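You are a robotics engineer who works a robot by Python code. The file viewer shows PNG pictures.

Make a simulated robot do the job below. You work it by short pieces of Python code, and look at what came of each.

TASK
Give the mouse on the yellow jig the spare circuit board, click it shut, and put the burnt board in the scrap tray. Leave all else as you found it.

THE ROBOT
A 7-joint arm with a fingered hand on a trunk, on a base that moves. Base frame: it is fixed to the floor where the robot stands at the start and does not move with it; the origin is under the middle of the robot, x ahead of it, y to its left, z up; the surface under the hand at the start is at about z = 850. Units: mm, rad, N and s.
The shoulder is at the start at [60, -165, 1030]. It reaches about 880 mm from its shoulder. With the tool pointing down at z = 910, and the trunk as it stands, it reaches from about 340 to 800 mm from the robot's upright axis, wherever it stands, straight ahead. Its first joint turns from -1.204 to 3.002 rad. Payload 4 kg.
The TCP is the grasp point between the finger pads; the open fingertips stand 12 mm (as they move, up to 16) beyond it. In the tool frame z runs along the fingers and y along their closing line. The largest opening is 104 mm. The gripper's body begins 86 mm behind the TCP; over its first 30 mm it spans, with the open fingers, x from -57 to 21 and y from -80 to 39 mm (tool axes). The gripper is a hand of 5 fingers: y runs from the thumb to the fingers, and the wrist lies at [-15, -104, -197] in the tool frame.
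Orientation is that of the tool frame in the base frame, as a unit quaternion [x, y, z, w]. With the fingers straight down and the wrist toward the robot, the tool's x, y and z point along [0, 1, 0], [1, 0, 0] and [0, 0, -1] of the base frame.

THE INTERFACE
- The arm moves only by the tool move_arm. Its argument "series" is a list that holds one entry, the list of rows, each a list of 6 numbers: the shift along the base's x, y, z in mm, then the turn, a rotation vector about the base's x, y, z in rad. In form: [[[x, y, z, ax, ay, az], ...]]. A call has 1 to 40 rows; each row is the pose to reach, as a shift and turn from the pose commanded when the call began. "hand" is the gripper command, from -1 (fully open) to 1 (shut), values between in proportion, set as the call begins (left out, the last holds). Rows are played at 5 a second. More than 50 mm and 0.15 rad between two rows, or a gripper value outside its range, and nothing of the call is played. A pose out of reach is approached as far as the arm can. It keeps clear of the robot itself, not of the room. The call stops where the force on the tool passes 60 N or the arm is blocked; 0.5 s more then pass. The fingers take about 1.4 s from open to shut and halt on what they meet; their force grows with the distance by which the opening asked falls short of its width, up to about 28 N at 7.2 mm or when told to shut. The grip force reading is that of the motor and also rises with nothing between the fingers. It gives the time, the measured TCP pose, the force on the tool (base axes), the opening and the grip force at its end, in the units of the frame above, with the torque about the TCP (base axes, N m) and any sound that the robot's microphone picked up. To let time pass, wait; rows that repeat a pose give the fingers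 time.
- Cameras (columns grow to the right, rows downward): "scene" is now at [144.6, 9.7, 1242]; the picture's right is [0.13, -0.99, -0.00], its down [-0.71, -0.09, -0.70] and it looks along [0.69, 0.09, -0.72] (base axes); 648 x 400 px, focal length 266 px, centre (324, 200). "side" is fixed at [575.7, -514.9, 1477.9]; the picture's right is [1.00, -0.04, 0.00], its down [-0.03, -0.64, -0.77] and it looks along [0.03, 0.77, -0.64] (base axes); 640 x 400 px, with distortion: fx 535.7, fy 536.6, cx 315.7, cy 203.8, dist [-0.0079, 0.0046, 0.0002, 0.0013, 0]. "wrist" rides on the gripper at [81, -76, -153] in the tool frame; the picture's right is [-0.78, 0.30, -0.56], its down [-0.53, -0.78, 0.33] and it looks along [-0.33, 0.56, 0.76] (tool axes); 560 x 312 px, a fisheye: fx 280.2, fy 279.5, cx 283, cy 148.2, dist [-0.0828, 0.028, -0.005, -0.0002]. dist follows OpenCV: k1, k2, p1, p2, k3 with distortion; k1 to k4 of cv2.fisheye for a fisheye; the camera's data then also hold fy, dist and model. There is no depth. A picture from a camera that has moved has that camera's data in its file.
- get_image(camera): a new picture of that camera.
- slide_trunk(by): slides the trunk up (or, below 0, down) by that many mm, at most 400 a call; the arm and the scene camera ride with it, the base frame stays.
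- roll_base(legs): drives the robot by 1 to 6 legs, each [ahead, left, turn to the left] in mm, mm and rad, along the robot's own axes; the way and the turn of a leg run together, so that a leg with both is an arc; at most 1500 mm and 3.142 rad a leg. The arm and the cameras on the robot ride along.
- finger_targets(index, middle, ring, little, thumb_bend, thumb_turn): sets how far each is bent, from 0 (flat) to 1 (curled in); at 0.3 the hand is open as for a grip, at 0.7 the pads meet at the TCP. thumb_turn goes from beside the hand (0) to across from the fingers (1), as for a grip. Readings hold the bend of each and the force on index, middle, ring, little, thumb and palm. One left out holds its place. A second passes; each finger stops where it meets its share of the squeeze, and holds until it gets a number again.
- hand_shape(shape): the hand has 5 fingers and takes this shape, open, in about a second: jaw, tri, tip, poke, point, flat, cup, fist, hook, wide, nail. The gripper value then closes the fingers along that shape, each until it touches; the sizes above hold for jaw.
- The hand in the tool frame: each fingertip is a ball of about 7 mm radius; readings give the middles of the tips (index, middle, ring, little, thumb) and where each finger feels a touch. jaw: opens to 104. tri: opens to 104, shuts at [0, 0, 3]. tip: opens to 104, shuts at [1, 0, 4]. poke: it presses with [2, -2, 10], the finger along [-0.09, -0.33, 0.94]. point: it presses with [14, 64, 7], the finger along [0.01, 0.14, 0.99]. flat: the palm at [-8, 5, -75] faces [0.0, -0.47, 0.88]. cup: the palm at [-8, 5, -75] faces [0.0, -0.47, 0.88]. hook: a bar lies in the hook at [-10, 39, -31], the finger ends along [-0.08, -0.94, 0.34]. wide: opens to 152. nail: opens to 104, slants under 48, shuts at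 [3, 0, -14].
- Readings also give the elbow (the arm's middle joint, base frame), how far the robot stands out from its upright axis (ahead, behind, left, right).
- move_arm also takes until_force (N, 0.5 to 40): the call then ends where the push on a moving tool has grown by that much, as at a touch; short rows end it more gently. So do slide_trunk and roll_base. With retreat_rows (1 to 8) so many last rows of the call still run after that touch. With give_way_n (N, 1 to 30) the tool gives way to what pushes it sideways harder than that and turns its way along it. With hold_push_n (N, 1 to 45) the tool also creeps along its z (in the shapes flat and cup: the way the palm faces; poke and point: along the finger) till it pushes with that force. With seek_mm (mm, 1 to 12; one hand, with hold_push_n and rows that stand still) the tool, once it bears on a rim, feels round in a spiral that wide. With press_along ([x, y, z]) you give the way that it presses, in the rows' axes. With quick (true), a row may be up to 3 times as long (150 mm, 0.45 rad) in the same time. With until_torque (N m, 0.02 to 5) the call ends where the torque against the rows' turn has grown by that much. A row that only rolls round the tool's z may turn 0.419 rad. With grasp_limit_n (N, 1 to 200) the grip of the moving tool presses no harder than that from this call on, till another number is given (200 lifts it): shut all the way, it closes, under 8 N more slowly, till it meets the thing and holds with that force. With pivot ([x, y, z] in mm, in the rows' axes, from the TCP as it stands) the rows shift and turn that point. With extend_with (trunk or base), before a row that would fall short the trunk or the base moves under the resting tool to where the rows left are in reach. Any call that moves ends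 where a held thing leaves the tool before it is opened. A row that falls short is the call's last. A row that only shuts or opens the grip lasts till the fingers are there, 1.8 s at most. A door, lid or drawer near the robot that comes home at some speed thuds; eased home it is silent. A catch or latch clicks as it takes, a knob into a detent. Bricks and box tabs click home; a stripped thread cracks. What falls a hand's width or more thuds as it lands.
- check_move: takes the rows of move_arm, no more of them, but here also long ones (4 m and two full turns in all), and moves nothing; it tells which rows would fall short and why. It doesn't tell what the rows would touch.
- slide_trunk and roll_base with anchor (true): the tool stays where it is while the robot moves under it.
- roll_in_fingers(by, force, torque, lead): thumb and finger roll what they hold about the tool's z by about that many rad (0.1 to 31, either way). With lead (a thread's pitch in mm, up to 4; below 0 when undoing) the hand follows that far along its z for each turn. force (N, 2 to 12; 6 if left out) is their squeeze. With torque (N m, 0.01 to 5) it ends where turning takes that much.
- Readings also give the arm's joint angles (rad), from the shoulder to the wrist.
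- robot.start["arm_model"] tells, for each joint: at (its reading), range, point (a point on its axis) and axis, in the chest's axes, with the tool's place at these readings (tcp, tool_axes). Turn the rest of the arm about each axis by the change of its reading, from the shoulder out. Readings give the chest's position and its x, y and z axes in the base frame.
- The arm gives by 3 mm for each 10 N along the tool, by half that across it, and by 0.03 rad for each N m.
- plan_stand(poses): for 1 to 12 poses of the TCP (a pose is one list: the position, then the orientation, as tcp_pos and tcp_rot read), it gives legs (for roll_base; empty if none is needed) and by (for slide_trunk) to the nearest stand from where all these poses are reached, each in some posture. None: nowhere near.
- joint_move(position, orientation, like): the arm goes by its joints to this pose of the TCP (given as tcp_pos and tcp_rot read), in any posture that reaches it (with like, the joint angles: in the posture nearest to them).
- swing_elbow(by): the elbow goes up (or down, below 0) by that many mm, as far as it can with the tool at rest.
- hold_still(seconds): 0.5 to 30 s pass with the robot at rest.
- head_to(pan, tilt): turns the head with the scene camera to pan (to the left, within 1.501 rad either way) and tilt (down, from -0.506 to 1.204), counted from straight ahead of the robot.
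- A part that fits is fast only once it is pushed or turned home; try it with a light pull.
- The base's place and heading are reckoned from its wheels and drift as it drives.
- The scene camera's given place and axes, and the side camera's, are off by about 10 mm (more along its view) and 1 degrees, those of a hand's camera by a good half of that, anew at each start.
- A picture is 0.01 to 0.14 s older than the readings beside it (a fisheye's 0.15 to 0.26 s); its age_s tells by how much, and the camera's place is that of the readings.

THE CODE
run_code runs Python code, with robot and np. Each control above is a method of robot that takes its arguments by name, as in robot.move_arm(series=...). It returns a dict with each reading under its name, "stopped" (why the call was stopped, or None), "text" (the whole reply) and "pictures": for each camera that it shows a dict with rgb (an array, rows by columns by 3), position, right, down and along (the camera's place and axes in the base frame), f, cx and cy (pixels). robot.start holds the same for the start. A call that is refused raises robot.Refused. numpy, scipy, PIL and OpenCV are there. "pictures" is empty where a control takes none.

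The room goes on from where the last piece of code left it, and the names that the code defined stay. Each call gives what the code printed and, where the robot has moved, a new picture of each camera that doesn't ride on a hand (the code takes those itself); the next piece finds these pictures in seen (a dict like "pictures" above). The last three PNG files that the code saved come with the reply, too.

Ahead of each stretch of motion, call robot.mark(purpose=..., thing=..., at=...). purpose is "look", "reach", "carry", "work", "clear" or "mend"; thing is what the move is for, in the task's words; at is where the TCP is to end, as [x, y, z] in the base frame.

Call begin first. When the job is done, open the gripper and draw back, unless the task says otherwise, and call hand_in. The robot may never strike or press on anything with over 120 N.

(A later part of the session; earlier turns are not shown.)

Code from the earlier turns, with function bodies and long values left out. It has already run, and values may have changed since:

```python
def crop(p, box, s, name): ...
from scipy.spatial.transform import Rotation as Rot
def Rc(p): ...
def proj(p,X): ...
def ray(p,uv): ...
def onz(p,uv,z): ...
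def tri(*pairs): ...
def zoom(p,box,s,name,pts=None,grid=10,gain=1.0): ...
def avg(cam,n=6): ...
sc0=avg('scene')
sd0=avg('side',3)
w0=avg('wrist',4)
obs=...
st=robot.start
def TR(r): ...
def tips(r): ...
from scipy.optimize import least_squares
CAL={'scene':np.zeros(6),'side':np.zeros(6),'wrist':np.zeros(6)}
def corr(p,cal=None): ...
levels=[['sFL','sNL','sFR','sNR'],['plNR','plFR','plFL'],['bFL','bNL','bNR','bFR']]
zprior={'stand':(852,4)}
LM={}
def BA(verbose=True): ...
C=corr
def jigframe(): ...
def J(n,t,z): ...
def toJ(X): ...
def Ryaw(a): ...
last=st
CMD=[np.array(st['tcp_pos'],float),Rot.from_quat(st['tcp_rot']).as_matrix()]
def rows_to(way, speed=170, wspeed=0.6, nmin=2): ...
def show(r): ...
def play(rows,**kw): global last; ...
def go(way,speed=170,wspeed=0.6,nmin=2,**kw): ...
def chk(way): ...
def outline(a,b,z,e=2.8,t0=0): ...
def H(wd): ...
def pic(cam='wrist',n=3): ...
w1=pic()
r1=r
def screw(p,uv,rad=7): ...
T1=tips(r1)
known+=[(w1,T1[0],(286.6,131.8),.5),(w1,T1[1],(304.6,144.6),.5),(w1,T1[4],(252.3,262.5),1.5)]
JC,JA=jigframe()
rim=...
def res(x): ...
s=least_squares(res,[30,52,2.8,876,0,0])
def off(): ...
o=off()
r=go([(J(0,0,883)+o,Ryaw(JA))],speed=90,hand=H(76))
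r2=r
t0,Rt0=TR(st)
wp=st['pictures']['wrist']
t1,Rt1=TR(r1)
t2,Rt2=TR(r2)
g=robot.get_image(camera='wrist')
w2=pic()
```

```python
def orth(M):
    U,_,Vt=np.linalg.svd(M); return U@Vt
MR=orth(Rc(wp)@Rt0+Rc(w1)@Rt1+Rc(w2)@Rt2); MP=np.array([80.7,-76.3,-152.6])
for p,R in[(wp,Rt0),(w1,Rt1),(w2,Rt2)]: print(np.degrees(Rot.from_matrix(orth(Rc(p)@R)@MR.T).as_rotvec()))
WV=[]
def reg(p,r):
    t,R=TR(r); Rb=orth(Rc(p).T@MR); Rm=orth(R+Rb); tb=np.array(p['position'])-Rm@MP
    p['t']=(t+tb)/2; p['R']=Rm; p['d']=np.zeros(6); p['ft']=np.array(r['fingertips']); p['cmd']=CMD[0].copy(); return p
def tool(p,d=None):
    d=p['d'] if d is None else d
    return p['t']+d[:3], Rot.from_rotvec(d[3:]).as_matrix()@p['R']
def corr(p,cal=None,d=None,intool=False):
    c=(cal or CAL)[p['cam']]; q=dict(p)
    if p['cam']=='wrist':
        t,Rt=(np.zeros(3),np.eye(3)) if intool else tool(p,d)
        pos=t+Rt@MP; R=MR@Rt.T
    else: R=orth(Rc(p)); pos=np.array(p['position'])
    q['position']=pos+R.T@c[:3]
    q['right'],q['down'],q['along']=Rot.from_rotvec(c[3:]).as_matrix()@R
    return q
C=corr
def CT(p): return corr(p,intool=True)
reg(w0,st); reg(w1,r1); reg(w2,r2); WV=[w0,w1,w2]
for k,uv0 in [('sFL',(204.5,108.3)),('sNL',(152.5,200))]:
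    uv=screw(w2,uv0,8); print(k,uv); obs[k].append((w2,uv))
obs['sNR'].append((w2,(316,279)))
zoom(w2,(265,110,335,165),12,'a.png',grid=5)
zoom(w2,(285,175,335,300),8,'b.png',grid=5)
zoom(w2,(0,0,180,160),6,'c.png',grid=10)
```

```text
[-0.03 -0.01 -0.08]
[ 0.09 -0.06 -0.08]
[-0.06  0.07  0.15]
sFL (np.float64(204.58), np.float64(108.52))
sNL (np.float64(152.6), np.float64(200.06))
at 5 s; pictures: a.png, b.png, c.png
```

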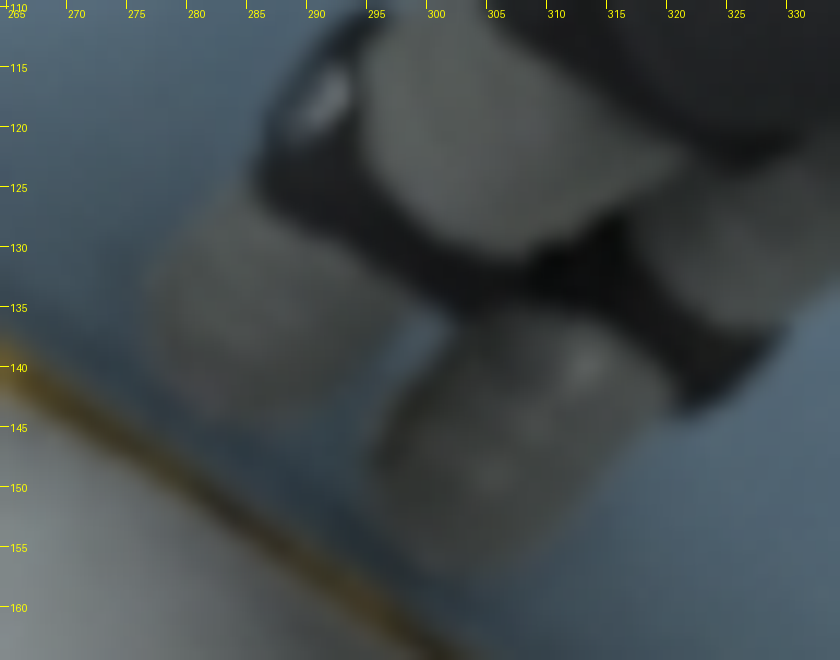

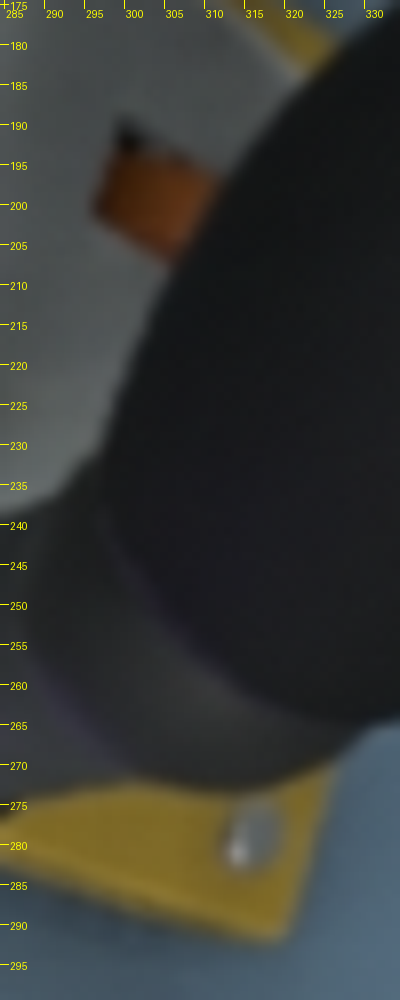

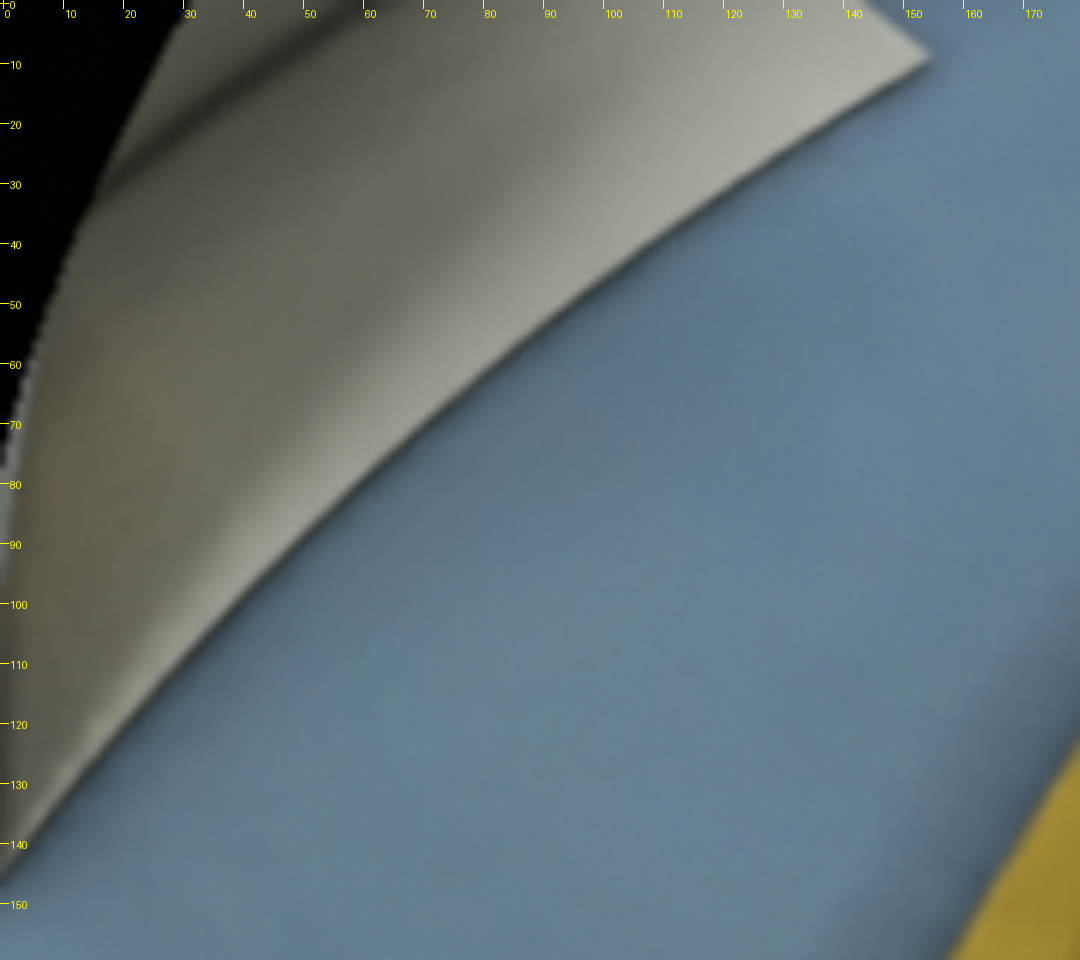

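```python
obs['sNR'][-1]=(w2,(316.2,278.6))
obs['slotB'].append((w2,(297.8,195.3)))
obs['stand'].append((w2,(154.8,9)))
# fingertips: (picture, wrist view that gives the tool pose, index, uv, sigma)
FT=[(sc0,w0,4,(375.2,123.5),1),(sc0,w0,2,(387.2,94.0),.7),(sc0,w0,3,(396.8,85.0),.7),
 (w0,w0,4,(247,275.5),2),(w0,w0,0,(293.5,124.3),1),(w0,w0,1,(310,136.2),1),(w0,w0,2,(328.5,144.3),1),
 (sd0,w0,4,(290.7,232.5),1),(sd0,w0,2,(388.7,244.3),1),
 (w1,w1,0,(286.6,131.8),.7),(w1,w1,1,(304.6,144.6),.7),(w1,w1,4,(252.3,262.5),2),
 (w2,w2,0,(285.4,136.6),.7),(w2,w2,1,(303.5,149),.7),(w2,w2,4,(255,255.5),2)]
dists=[('sFL','sNL',80),('sFR','sNR',80),('sFL','sFR',140),('sNL','sNR',140)]
dists=[]
def BA(verbose=True):
    names=list(obs); X0=np.array([LM[n] if n in LM else tri(*[(corr(p),uv) for p,uv in obs[n]])[0] for n in names])
    cams=['scene','side','wrist']; nv=len(WV); o=18+6*nv
    def res(x,info=False):
        cal={c:x[6*i:6*i+6] for i,c in enumerate(cams)}; X=dict(zip(names,x[o:].reshape(-1,3)))
        D={id(p):x[18+6*i:24+6*i] for i,p in enumerate(WV)}
        cache={}
        def Cc(p):
            if id(p) not in cache: cache[id(p)]=corr(p,cal,D.get(id(p)))
            return cache[id(p)]
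        r=[]
        for n in names:
            for p,uv in obs[n]:
                e=proj(Cc(p),X[n])[0]-uv; r+=list(e/(0.25 if n[0]=='s' and n[1] in 'FN' else 0.5))
                if info: print(n,p['cam'][:2],e.round(1),end='; ')
            if info: print('->',X[n].round(1))
        for p,v,i,uv,s in FT:
            t,R=tool(v,D[id(v)]); e=proj(Cc(p),t+R@v['ft'][i])[0]-uv; r+=list(e/s)
            if info: print('tip',p['cam'][:2],e.round(1),end='; ')
        for L in levels:
            z=np.array([X[n][2] for n in L]); r+=list((z-z.mean())/0.3)
        for n,(z,s) in zprior.items(): r.append((X[n][2]-z)/s)
        for a,b,d in dists: r.append((np.linalg.norm(X[a]-X[b])-d)/0.2)
        for c,(a,b) in zip(cams,[(10,.015),(8,.015),(4,.01)]):
            r+=list(cal[c][:3]/a)+list(cal[c][3:]/b)
        for p in WV: r+=list(D[id(p)][:3]/p.get('sp',0.8))+list(D[id(p)][3:]/0.0015)
        return np.array(r)
    x0=np.concatenate([CAL[c] for c in cams]+[p['d'] for p in WV]+[X0.ravel()])
    s=least_squares(res,x0,loss='soft_l1',f_scale=2,x_scale=np.r_[[1,1,1,.002,.002,.002]*(3+nv),np.ones(X0.size)],max_nfev=25)
    for i,c in enumerate(cams): CAL[c]=s.x[6*i:6*i+6]
    for i,p in enumerate(WV): p['d']=s.x[18+6*i:24+6*i]
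    LM.update(dict(zip(names,s.x[o:].reshape(-1,3))))
    if verbose: res(s.x,True)
    print(); print({c:(v[:3].round(1),np.degrees(v[3:]).round(2)) for c,v in CAL.items()},s.cost)
    for p in WV: print('view',p['d'][:3],np.degrees(p['d'][3:]),'cmd-true',p['cmd']-tool(p)[0])
w0['cmd']=np.array(st['tcp_pos']); w1['cmd']=np.array([475.21,-60.77,945])
BA(); JC,JA=jigframe(); print(JC,np.degrees(JA))
for k in ['slotB','slotF','sFL','sNL','sFR','sNR','bFL','bNL','bNR','bFR']: print(k,toJ(LM[k]))
def vtips(p):
    t,R=tool(p); return t+p['ft']@R.T
print(toJ(tool(w2)[0]),toJ(vtips(w2)))
rim.append((w2,[(198,181),(201,192),(207,202),(216,211),(228,219.5),(245,229.5),(265,239.5)]))
s=least_squares(res,[30,52,2.8,876,0,0]); print(s.x,s.fun)
```

```text
sFL sc [ 0.1 -0. ]; sFL si [ 0.1 -0. ]; sFL wr [-0.1 -0.1]; sFL wr [0.  0.2]; sFL wr [ 0.  -0.1]; -> [536.9  -9.7 862.8]
sNL sc [-0.  -0.1]; sNL si [ 0. -0.]; sNL wr [ 0.1 -0.1]; sNL wr [-0.1  0.1]; -> [462.1  19.7 862.7]
sFR sc [-0.   0.1]; sFR si [0.  0.1]; sFR wr [-0.1 -0. ]; -> [ 485.5 -140.4  862.9]
sNR sc [ 0.  -0.1]; sNR si [-0.  -0.1]; sNR wr [0.1 0. ]; -> [ 411.5 -111.1  862.6]
stand sc [0.4 0.3]; stand wr [ 0.1 -0.1]; stand si [-0.3  0.2]; stand wr [ 0.1 -0.3]; stand wr [-0.3 -0.1]; -> [639.9  58.4 850.6]
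plNR sc [-0.2  0.1]; plNR si [0.2 0.1]; plNR wr [-0.   0.1]; -> [766.2 124.7 852.6]
plFR sc [-0.2  0.2]; plFR si [-0.  -0.2]; plFR wr [0.3 0.1]; -> [836.3  98.4 852.6]
plFL si [-0.  -0.1]; plFL wr [0.1 0. ]; -> [868.7 181.7 852.6]
slotB sc [-0.3  0.1]; slotB si [-0.1  0.2]; slotB wr [-0.4  0.2]; slotB wr [ 0.4 -0.3]; -> [471.3 -67.5 898.4]
slotF sc [-0.1  0.4]; slotF si [-0.1 -0.1]; slotF wr [ 0.1 -0.2]; -> [462.4 -91.  895.2]
bFL si [0.  0.3]; bFL wr [-0.1 -0.1]; -> [844.3 172.7 861.6]
bNL si [0.1 0.3]; bNL wr [-0.2 -0.1]; -> [815.8 183.9 861.6]
bNR si [ 0.  -0.1]; bNR wr [0.  0.1]; -> [798.5 139.7 861.6]
bFR si [ 0.  -0.6]; bFR wr [0.2 0.3]; -> [826.9 128.6 861.6]
standN sc [-0.5  0.2]; standN wr [0.3 0.3]; standN wr [-0.  -0.3]; -> [471.5 152.4 853.3]
rib sc [ 0.2 -0.2]; rib si [-0.1  0.2]; rib wr [-0.2 -0.2]; -> [671.9 136.5 850.5]
tip sc [-0.3  0.2]; tip sc [ 0.7 -0.4]; tip sc [-0.1 -0.1]; tip wr [ 1.8 -0.2]; tip wr [0.9 0.7]; tip wr [0.  0.2]; tip wr [0.5 1.7]; tip si [ 0.2 -0.3]; tip si [-0.3  0.1]; tip wr [-0.1 -0.3]; tip wr [0.1 0.7]; tip wr [ 0.5 -1.1]; tip wr [-0.9 -0.9]; tip wr [-0.3 -0.3]; tip wr [0.1 0.3]; 
{'scene': (array([ -2.1, -12.9, -18.9]), array([-0.03, -0.39, -1.01])), 'side': (array([-3.8, -1.4, -7.6]), array([ 0.16, -0.32,  0.15])), 'wrist': (array([2.9, 4.7, 2.6]), array([ 0.17,  0.01, -0.27]))} 27.60912314718746
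view [ 0.28  0.31 -0.92] [-0.   -0.01 -0.  ] cmd-true [-0.24  0.69  1.22]
view [ 0.07 -0.39 -0.93] [ 0.01 -0.01 -0.03] cmd-true [ 1.18 -0.18  2.97]
view [-0.29  0.11  4.06] [0.   0.01 0.04] cmd-true [ 1.62 -0.99 -3.96]
[474.01 -60.39 862.75] -21.379060348887716
slotB [  0.1   -7.59 898.44]
slotF [  0.37 -32.69 895.23]
sFL [ 40.09  70.18 862.83]
sNL [-40.25  70.2  862.7 ]
sFR [ 39.91 -70.34 862.91]
sNR [-39.75 -70.05 862.57]
bFL [259.78 352.07 861.65]
bNL [229.19 352.03 861.65]
bNR [229.25 304.67 861.61]
bFR [259.74 304.61 861.56]
[ -0.5    1.14 889.16] [[ 44.35  10.53 885.1 ]
 [ 44.56  -7.97 884.92]
 [ -8.07 -23.06 943.38]
 [ -8.24 -36.45 951.3 ]
 [-46.1    1.04 886.11]]
[ 29.48  52.91   3.25 873.06   0.13  -0.45] [-0.15 -0.06  0.02  0.16 -0.16 -0.11 -0.47 -0.1   0.44  0.43 -0.48 -0.99 -0.46 -0.58 -0.65  0.1   0.41  0.37  0.45  0.84  0.14 -0.12  0.06  0.14  0.03  0.27
  0.35  0.44 -0.45]
at 5 s; pictures: none, as the robot has not moved
```

```python
sd2=pic('side',2); sc2=pic('scene',4)
print(sd2['position'],sc2['position'],sc0['position'],sc2['along']*100,sc0['along']*100, sc2['age_s'],sd2['age_s'])
Ta=vtips(w2); Tb=Ta-[0,0,4]
zoom(sd2,(215,295,285,365),13,'a.png',grid=5,pts=np.vstack([proj(C(sd2),Ta),proj(C(sd2),Tb)]))
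zoom(sc2,(335,200,425,265),11,'b.png',grid=5,pts=np.vstack([proj(C(sc2),Ta[4]),proj(C(sc2),Tb[4]),proj(C(sc2),[LM[k] for k in ['sFL','sNL','sFR','sNR']])]))
```

```text
[ 575.7 -514.9 1477.9] [ 143.8    9.2 1243.8] [ 144.6    9.7 1242. ] [ 69.13   9.2  -71.67] [ 69.09   9.16 -71.72] 0.047 0.052
at 5 s; pictures: a.png, b.png
```

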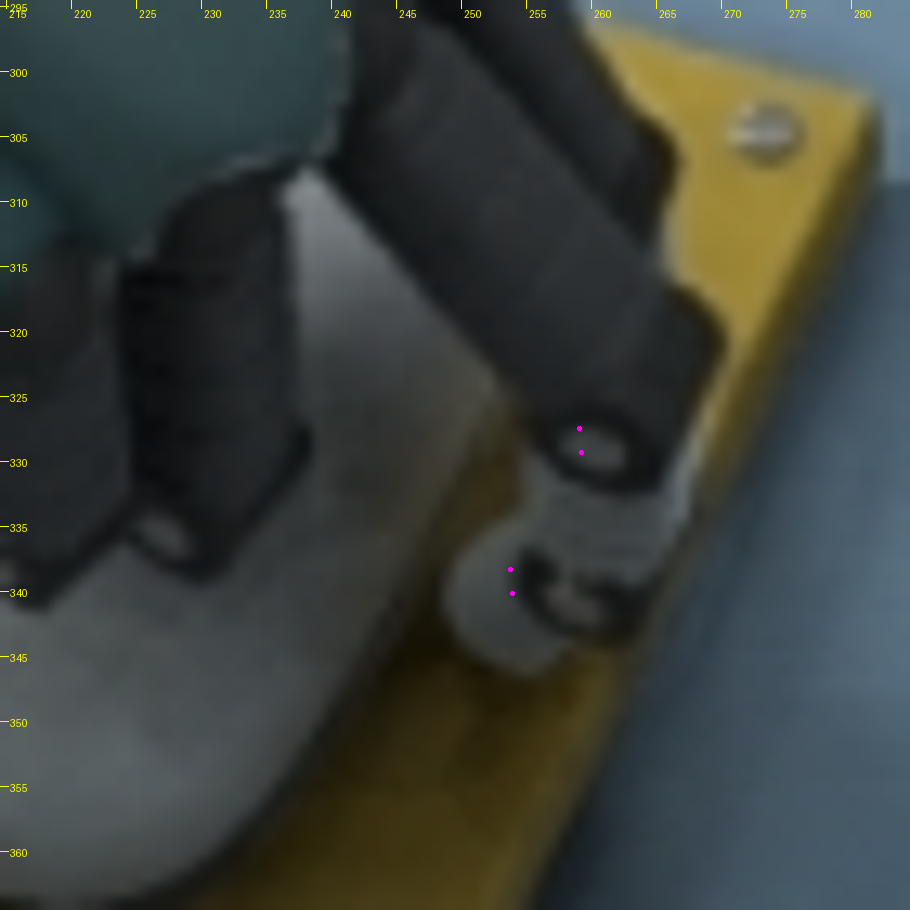

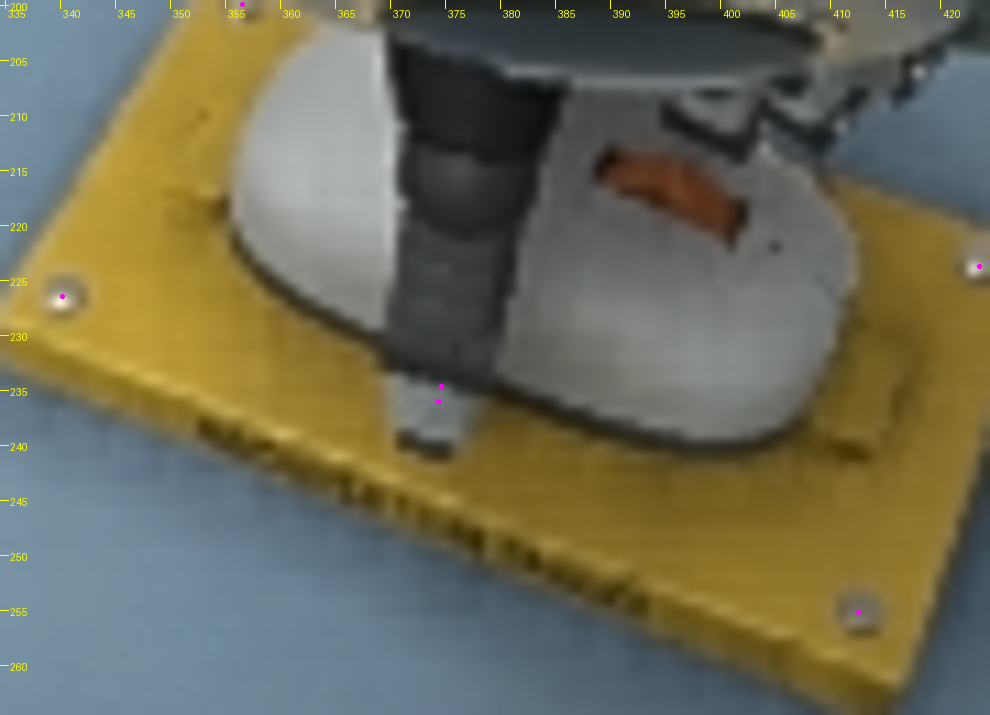

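```python
w1['sp']=2.5; w2['sp']=5
r=go([(CMD[0]+[0,0,-3.2],None)],hand=H(66))
r=play([[0]*6]*3,hand=1.0)
print(r['text'])
w3=reg(pic(n=2),r); r3=r; sd3=pic('side',1)
zoom(w3,(100,60,360,312),4,'a.png',grid=20,pts=np.vstack([proj(C(w3),[LM[k] for k in ['sFL','sNL','sFR','sNR','slotB','slotF']]),proj(C(w3),vtips(w3))]))
print(toJ(vtips(w3)))
```

```text
t 5.4 stop None | tcp [474.3 -60.3 881.7] J [  0.24   0.19 881.7 ] rot [ 0.06 -0.09 -0.06] F [0.1, 1.1, -0.7] M [-0.02, -0.01, 0.0] w 65.3 gf 0.0 ff [0.0, 0.0, 0.1, 0.0, 0.0, 0.1] elbow [337.3, -354.4, 1085.8] q [1.784, 0.642, -1.618, 2.187, 1.141, -1.749, 1.866]
   joints allow a turn about the tool's z of [1.745, -4.538]
t 7.1 stop None | tcp [473.6 -59.9 880.7] J [ -0.56   0.31 880.7 ] rot [ 0.06 -0.09 -0.06] F [0.4, 0.4, -0.1] M [-0.03, 0.03, 0.0] w 46.6 gf 28.0 ff [14.6, 13.5, 0.0, 0.1, 27.1, 0.0] elbow [339.7, -351.2, 1086.5] q [1.782, 0.641, -1.618, 2.185, 1.141, -1.751, 1.868]
   mean force [0.78, -0.29, -0.07]
   touch [[7.7, 30.1, 3.2], [-8.8, 29.3, 4.0], None, None, [-0.2, -28.0, 3.2]]
   joints allow a turn about the tool's z of [1.745, -4.538]
clock: 7.1
tcp_pos: [473.6, -59.9, 880.7]
tcp_rot: [0.826, 0.563, 0.001, 0.0]
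force: [0.4, 0.4, -0.1]
mean force: [0.78, -0.29, -0.07]
moment: [-0.03, 0.03, 0.0]
grip_width: 46.6
grip_force: 28.0
shape: tri
bend: [0.49, 0.5, 1.0, 1.0, 0.55, 1.0]
finger forces: [14.6, 13.5, 0.0, 0.1, 27.1, 0.0]
fingertips: [[9.2, 34.1, 3.5], [-9.7, 33.3, 3.9], [-25.1, -6.8, -62.7], [-36.3, -8.0, -69.0], [-0.4, -32.2, 3.0]]
touch: [[7.7, 30.1, 3.2], [-8.8, 29.3, 4.0], -, -, [-0.2, -28.0, 3.2]]
joint angles: [1.782, 0.641, -1.618, 2.185, 1.141, -1.751, 1.868]
elbow: [339.7, -351.2, 1086.5]
joints allow a turn about the tool's z of: [1.745, -4.538]
trunk travel left (down, up): [-525.0, 385.0]
robot x, y, heading: [-1.2, -2.3, -0.001]
stands out: [536.0, 240.0, 240.0, 418.0]
chest position: [3.2, -1.6, 1027.6]
chest axes: [[1.0, 0.0001, -0.0027], [-0.0001, 1.0, 0.002], [0.0027, -0.002, 1.0]]
head pan, tilt: [0.129, 0.796]
[[ 33.03  10.38 877.76]
 [ 32.19  -8.51 877.35]
 [ -7.92 -23.86 943.96]
 [ -9.14 -35.07 950.25]
 [-33.29   0.92 878.28]]
at 7 s; pictures: scene, side, a.png
```

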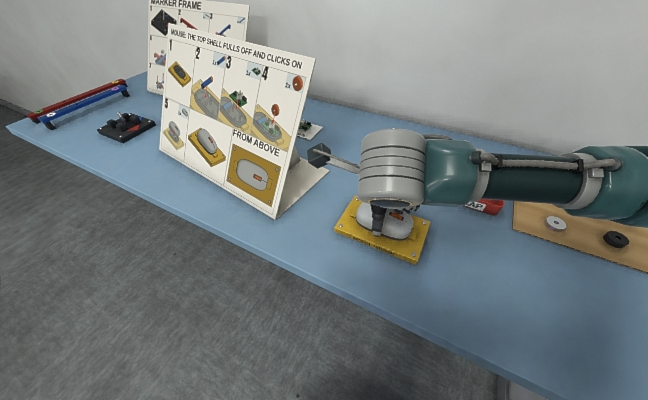

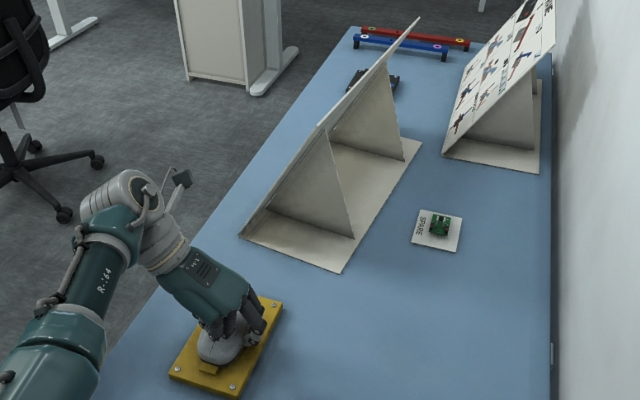

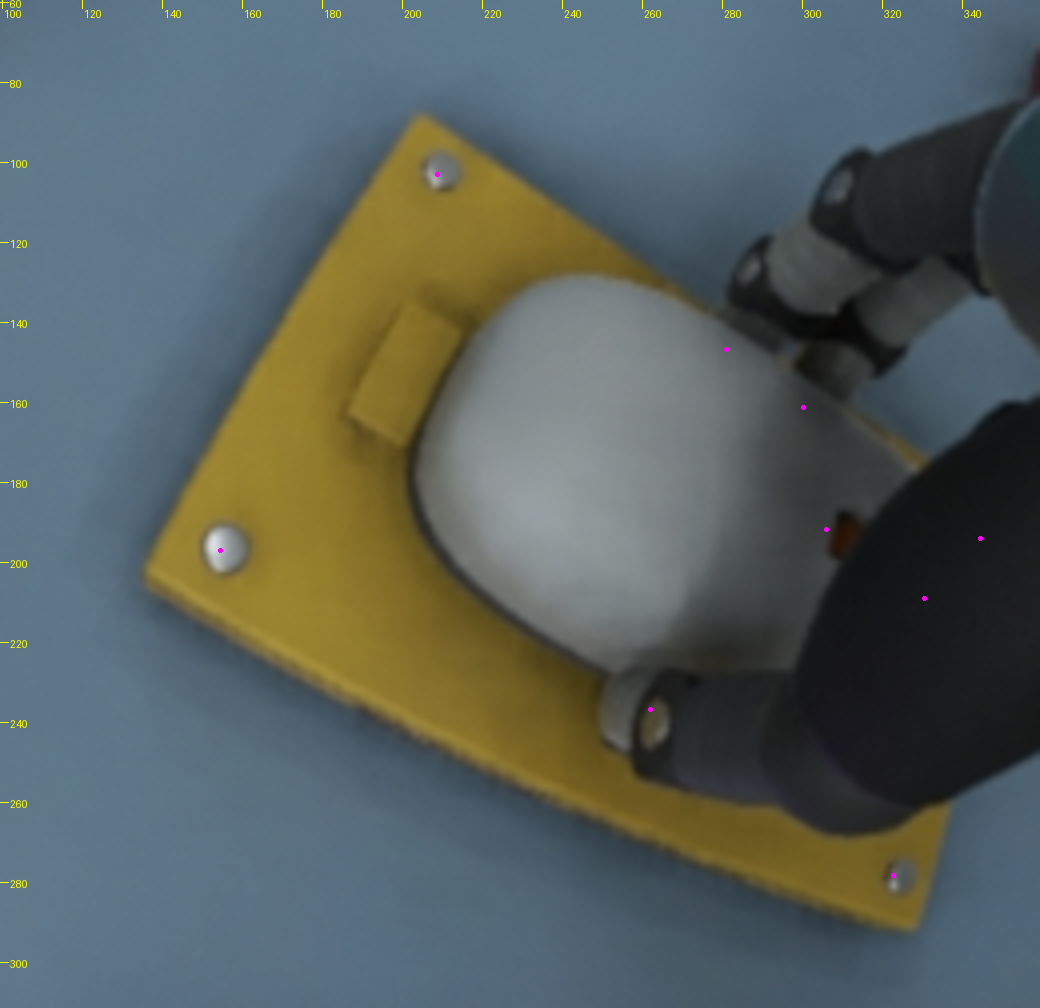

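```python
SHELL_CMD=[CMD[0].copy(),CMD[1].copy()]
for k,uv0,rad in [('sFL',(210,102.3),8),('sNL',(156,196.5),9),('sNR',(324.5,278.5),7)]:
    uv=screw(w3,uv0,rad); print(k,uv); obs[k].append((w3,uv))
WV.append(w3)
robot.mark(purpose='work',thing='top shell of the mouse',at=(CMD[0]+[0,0,12]).round(0).tolist())
r=play([[0,0,z,0,0,0] for z in [1,2,3,4,5,6,7,8,9,10,11,12,12]])
print(r['text'])
w4=reg(pic(n=2),r)
zoom(w4,(100,60,360,312),4,'a.png',grid=20)
```

```text
sFL (np.float64(210.02), np.float64(102.04))
sNL (np.float64(155.88), np.float64(196.57))
sNR (np.float64(325.31), np.float64(278.69))
t 9.8 stop None | tcp [474.6 -60.6 894.4] J [  0.63   0.02 894.4 ] rot [-0.06  0.09 -0.22] F [0.1, -0.5, 0.1] M [0.02, 0.02, -0.03] w 45.8 gf 27.6 ff [14.4, 13.2, 0.0, 0.0, 27.6, 0.0] elbow [337.5, -354.3, 1094.3] q [1.801, 0.644, -1.597, 2.178, 1.168, -1.763, 1.85]
   touch [[7.8, 28.7, 4.1], [-9.1, 29.2, 4.4], None, None, [-0.4, -27.7, 3.0]]
   joints allow a turn about the tool's z of [1.745, -4.538]
   heard pop
clock: 9.8
tcp_pos: [474.6, -60.6, 894.4]
tcp_rot: [0.827, 0.562, -0.001, 0.0]
force: [0.1, -0.5, 0.1]
moment: [0.02, 0.02, -0.03]
grip_width: 45.8
grip_force: 27.6
shape: tri
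bend: [0.5, 0.5, 1.0, 1.0, 0.55, 1.0]
finger forces: [14.4, 13.2, 0.0, 0.0, 27.6, 0.0]
fingertips: [[8.1, 32.5, 4.1], [-9.7, 33.3, 3.9], [-25.0, -5.1, -65.0], [-37.1, -5.3, -69.6], [-0.4, -33.0, 2.8]]
touch: [[7.8, 28.7, 4.1], [-9.1, 29.2, 4.4], -, -, [-0.4, -27.7, 3.0]]
joint angles: [1.801, 0.644, -1.597, 2.178, 1.168, -1.763, 1.85]
elbow: [337.5, -354.3, 1094.3]
joints allow a turn about the tool's z of: [1.745, -4.538]
trunk travel left (down, up): [-525.0, 385.0]
robot x, y, heading: [-1.2, -2.3, -0.001]
stands out: [536.0, 240.0, 240.0, 418.0]
chest position: [3.0, -1.6, 1027.6]
chest axes: [[1.0, 0.0, -0.0025], [0.0, 1.0, 0.0021], [0.0025, -0.0021, 1.0]]
head pan, tilt: [0.129, 0.796]
heard: pop
at 10 s; pictures: scene, side, a.png
```

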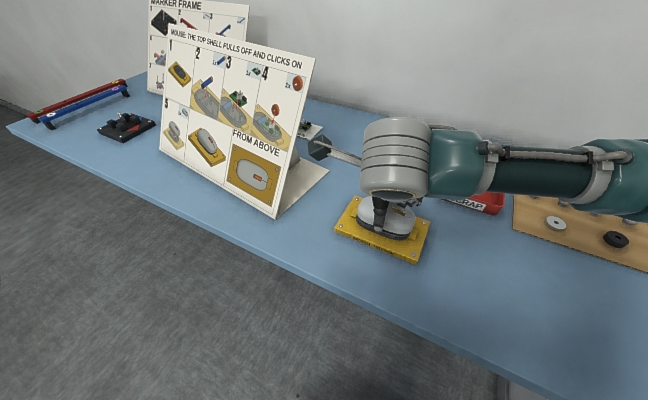

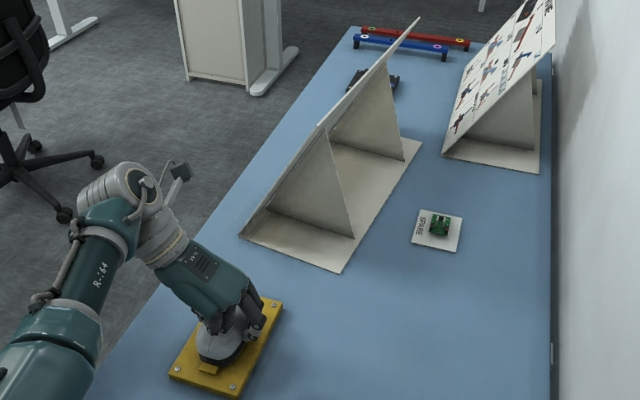

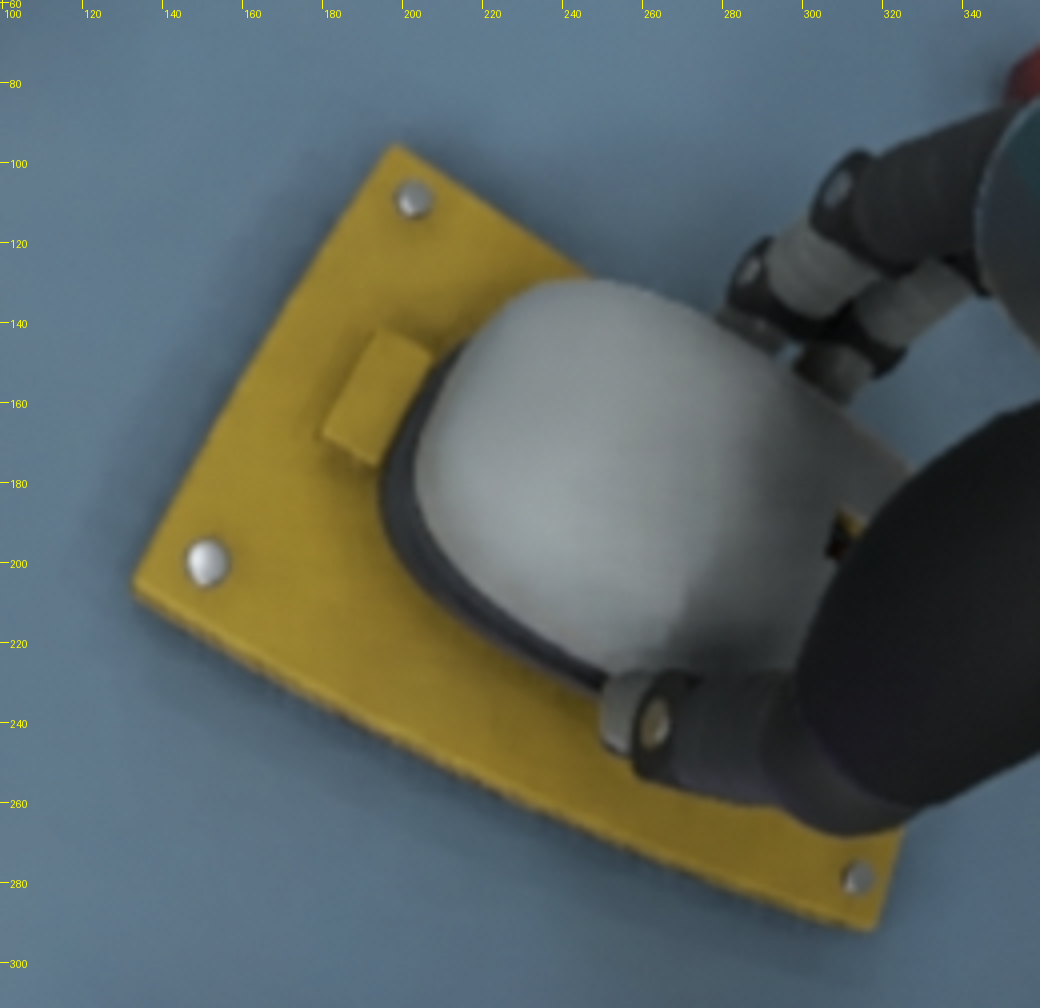

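```python
print('wood corner',toJ(onz(C(sc0),(512,229),850)),'tray',toJ(onz(C(sc0),(433,196),850)),toJ(onz(C(sc0),(495,215.5),850)))
def go(way,speed=170,wspeed=0.6,nmin=2,still=0,**kw):
    r=rows_to(way,speed,wspeed,nmin)
    if still: r=np.vstack([r]+[r[-1:]]*still)
    return play(r,**kw)
c0=toJ(SHELL_CMD[0]); print(c0)
P=J(c0[0],-150,0)
robot.mark(purpose='carry',thing='top shell of the mouse',at=[round(P[0]),round(P[1]),860])
r=go([(J(c0[0],c0[1],925),None),(J(c0[0],-35,940),None),(J(c0[0],-125,930),None),(J(c0[0],-150,895),None),(J(c0[0],-150,872),None)],speed=130,still=1)
w5=reg(pic(n=3),r)
zoom(w5,(0,0,560,312),2,'a.png',grid=20)
zoom(w5,(40,10,220,170),6,'b.png',grid=10,gain=1.3)
```

```text
wood corner [ 116.37 -225.85  850.  ] tray [138.61 -70.19 850.  ] [ 139.1  -194.16  850.  ]
[  1.37   0.81 882.  ]
t 12.5 stop None | tcp [ 419.6 -198.   869.8] J [  -0.5  -147.97  869.8 ] rot [-0.09 -0.06 -0.22] F [-0.3, -0.4, -0.4] M [0.0, 0.03, 0.0] w 45.7 gf 28.6 ff [14.1, 13.0, 0.1, 0.0, 27.3, 0.1] elbow [204.8, -470.7, 1056.1] q [1.761, 1.185, -1.606, 2.459, 1.079, -1.649, 1.613]
   touch [[7.6, 29.8, 3.8], [-8.8, 28.0, 4.6], None, None, [-0.2, -28.5, 3.2]]
   joints allow a turn about the tool's z of [1.396, -4.363]
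at 13 s; pictures: scene, side, a.png, b.png
```

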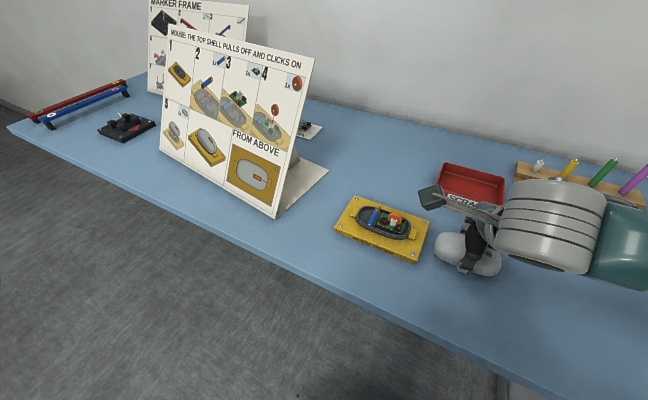

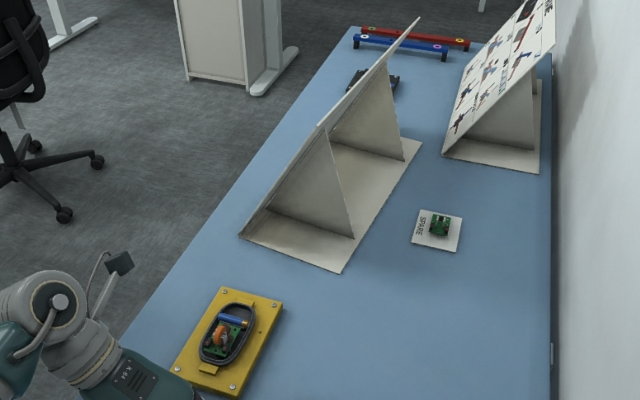

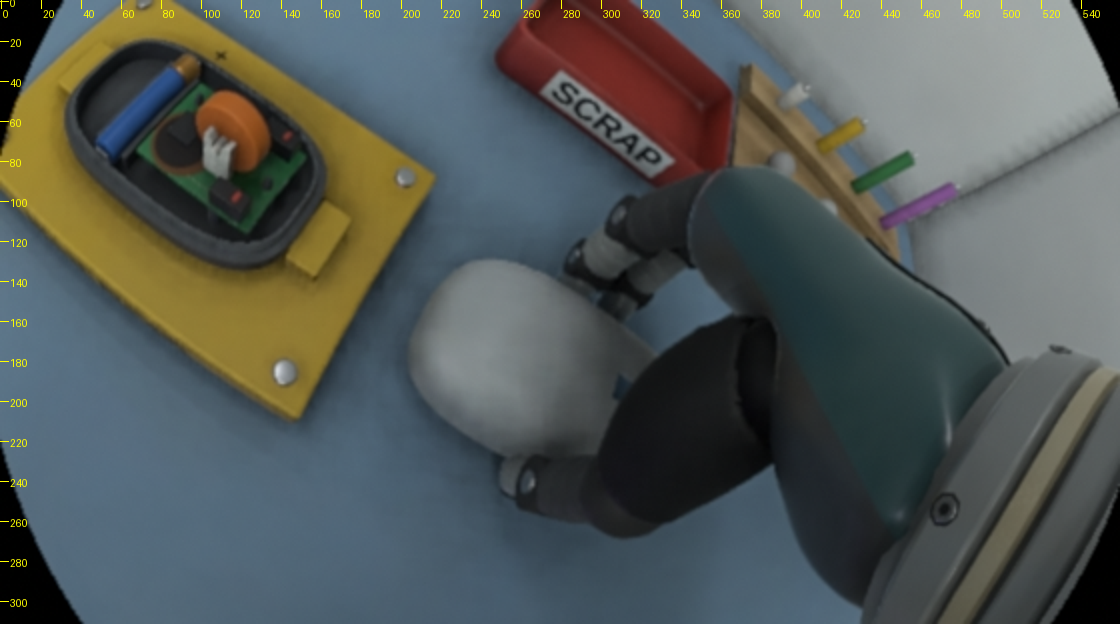

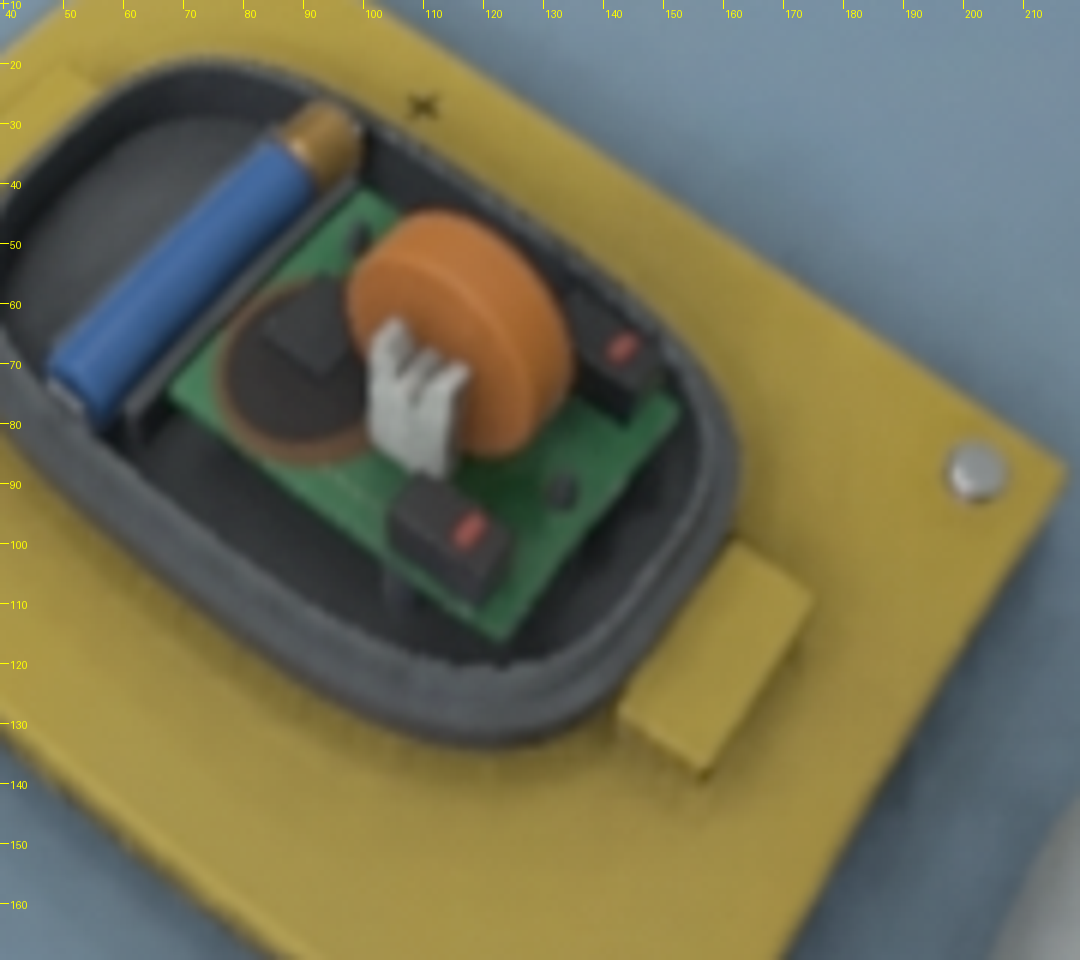

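```python
sd5=pic('side',3); sc5=pic('scene',4)
before=CMD[0].copy()
r=play([[0,0,-z,0,0,0] for z in [4,7,9,10.5,12,13.5,15,16.5,18]],until_force=2.5)
print(r['text'])
w6=reg(pic(n=3),r)
zoom(w6,(160,100,360,280),5,'a.png',grid=20)
zoom(sd5,(190,295,265,375),12,'b.png',grid=5,gain=1.3)
zoom(sc5,(345,195,425,250),12,'c.png',grid=5,gain=1.3)
```

```text
t 14.3 stop stopped in row 6: the force on the tool changed by as much as was asked; the commanded pose now lies on the row's line, as far along as the tool got | tcp [ 418.5 -200.9  862.8] J [  -0.47 -151.07  862.8 ] rot [ 0.    0.   -0.22] F [0.3, -0.7, 0.1] M [0.01, 0.01, 0.01] w 45.6 gf 27.7 ff [13.9, 13.1, 0.0, 0.0, 27.2, 0.0] elbow [204.0, -471.9, 1050.3] q [1.738, 1.192, -1.616, 2.464, 1.049, -1.637, 1.62]
   touch [[8.0, 28.9, 4.5], [-9.1, 30.1, 3.9], None, None, [-1.4, -28.2, 2.3]]
   joints allow a turn about the tool's z of [1.396, -4.363]
   stopped in row 6 the force on the tool changed by as much as was asked; the commanded pose now lies on the row's line, as far along as the tool got
clock: 14.3
tcp_pos: [418.5, -200.9, 862.8]
tcp_rot: [0.827, 0.562, 0.0, 0.0]
force: [0.3, -0.7, 0.1]
moment: [0.01, 0.01, 0.01]
grip_width: 45.6
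grip_force: 27.7
shape: tri
bend: [0.5, 0.5, 1.0, 1.0, 0.58, 1.0]
finger forces: [13.9, 13.1, 0.0, 0.0, 27.2, 0.0]
fingertips: [[8.2, 32.7, 4.6], [-9.7, 33.3, 3.9], [-25.0, -5.1, -65.0], [-37.1, -5.3, -69.6], [-0.9, -33.1, 3.0]]
touch: [[8.0, 28.9, 4.5], [-9.1, 30.1, 3.9], -, -, [-1.4, -28.2, 2.3]]
joint angles: [1.738, 1.192, -1.616, 2.464, 1.049, -1.637, 1.62]
elbow: [204.0, -471.9, 1050.3]
joints allow a turn about the tool's z of: [1.396, -4.363]
trunk travel left (down, up): [-523.0, 387.0]
robot x, y, heading: [-1.2, -2.3, -0.001]
stands out: [482.0, 240.0, 240.0, 538.0]
chest position: [2.4, -3.4, 1027.4]
chest axes: [[1.0, 0.0, -0.0017], [0.0, 1.0, 0.0031], [0.0017, -0.0031, 1.0]]
head pan, tilt: [0.129, 0.796]
stopped in row 6: the force on the tool changed by as much as was asked; the commanded pose now lies on the row's line, as far along as the tool got
at 14 s; pictures: scene, side, a.png, b.png, c.png
```

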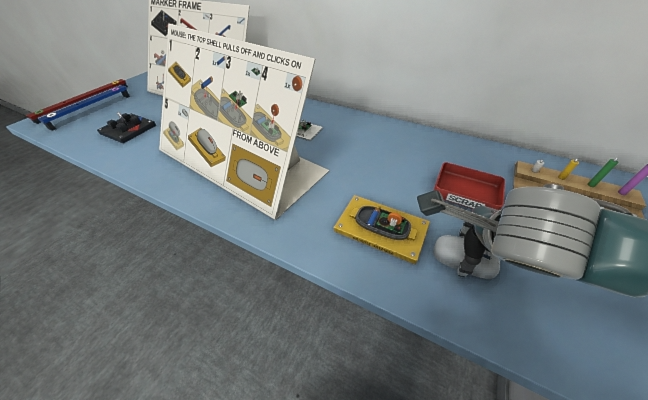

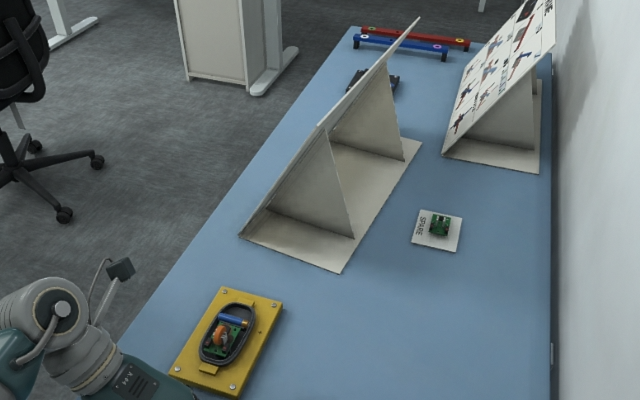

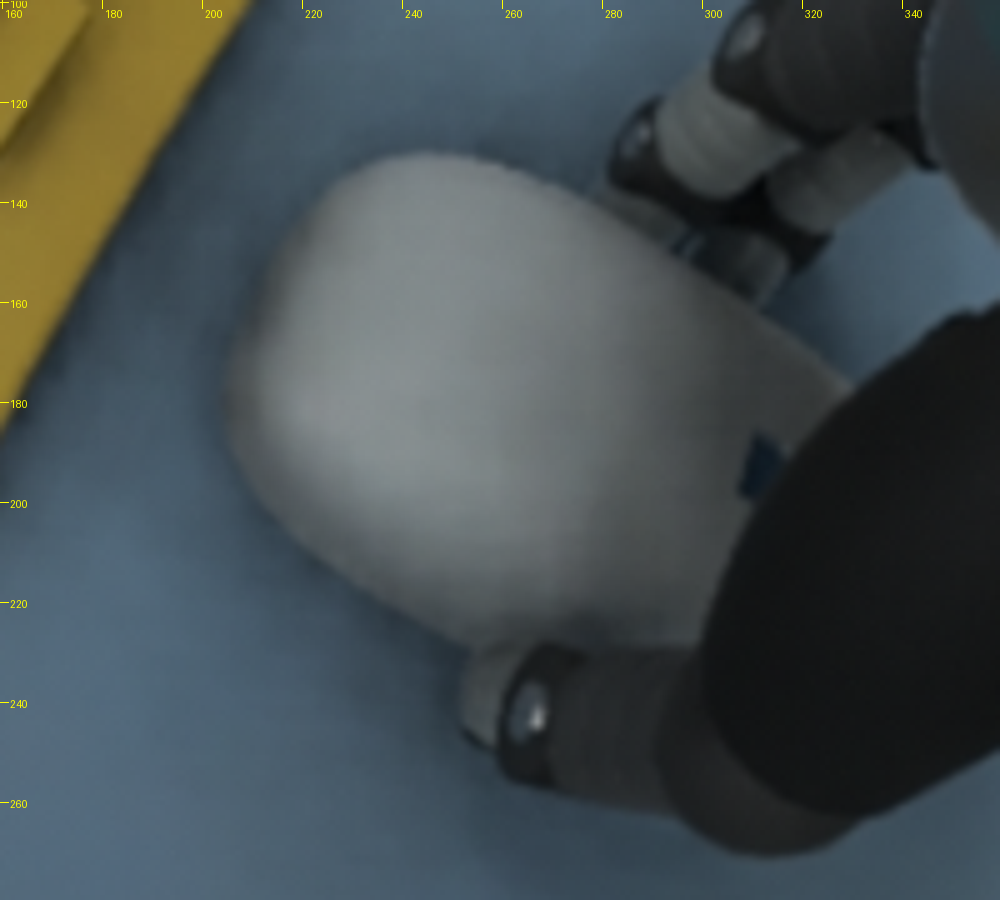

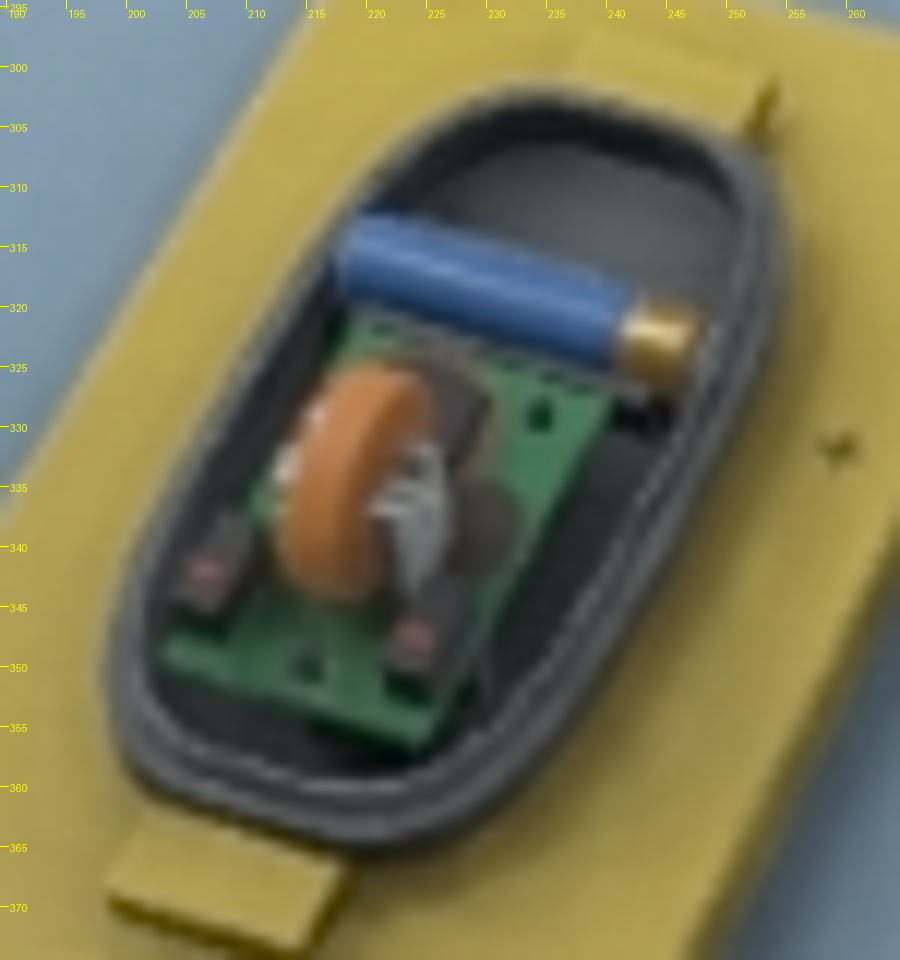

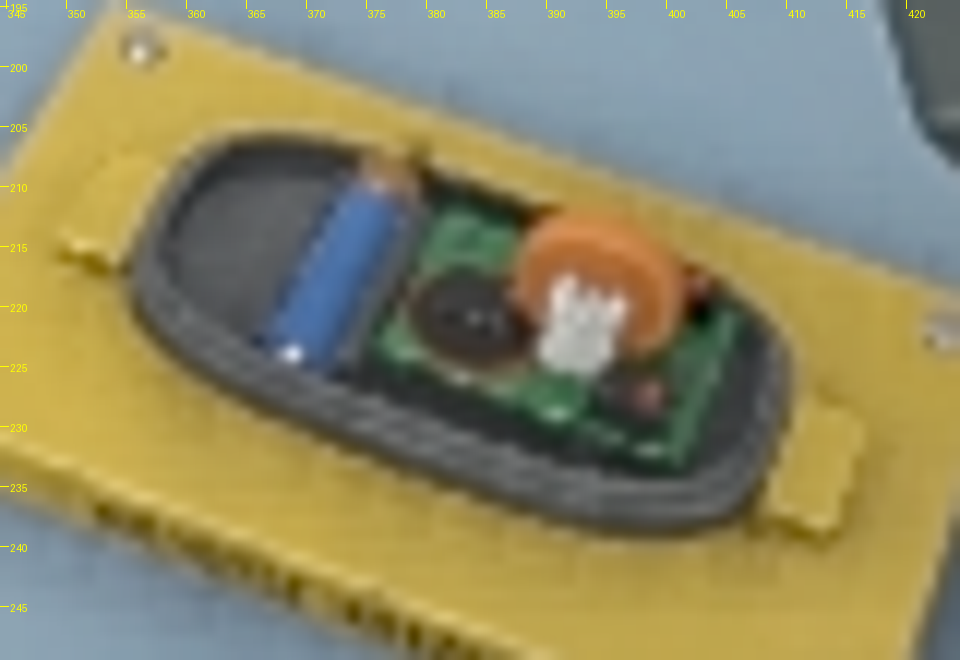

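```python
zoom(w6,(55,15,175,125),9,'a.png',grid=5,gain=1.5)
zoom(w5,(55,20,175,130),9,'b.png',grid=5,gain=1.5)
zoom(w6,(0,0,400,220),2.7,'c.png',grid=20)
```

```text
at 14 s; pictures: a.png, b.png, c.png
```

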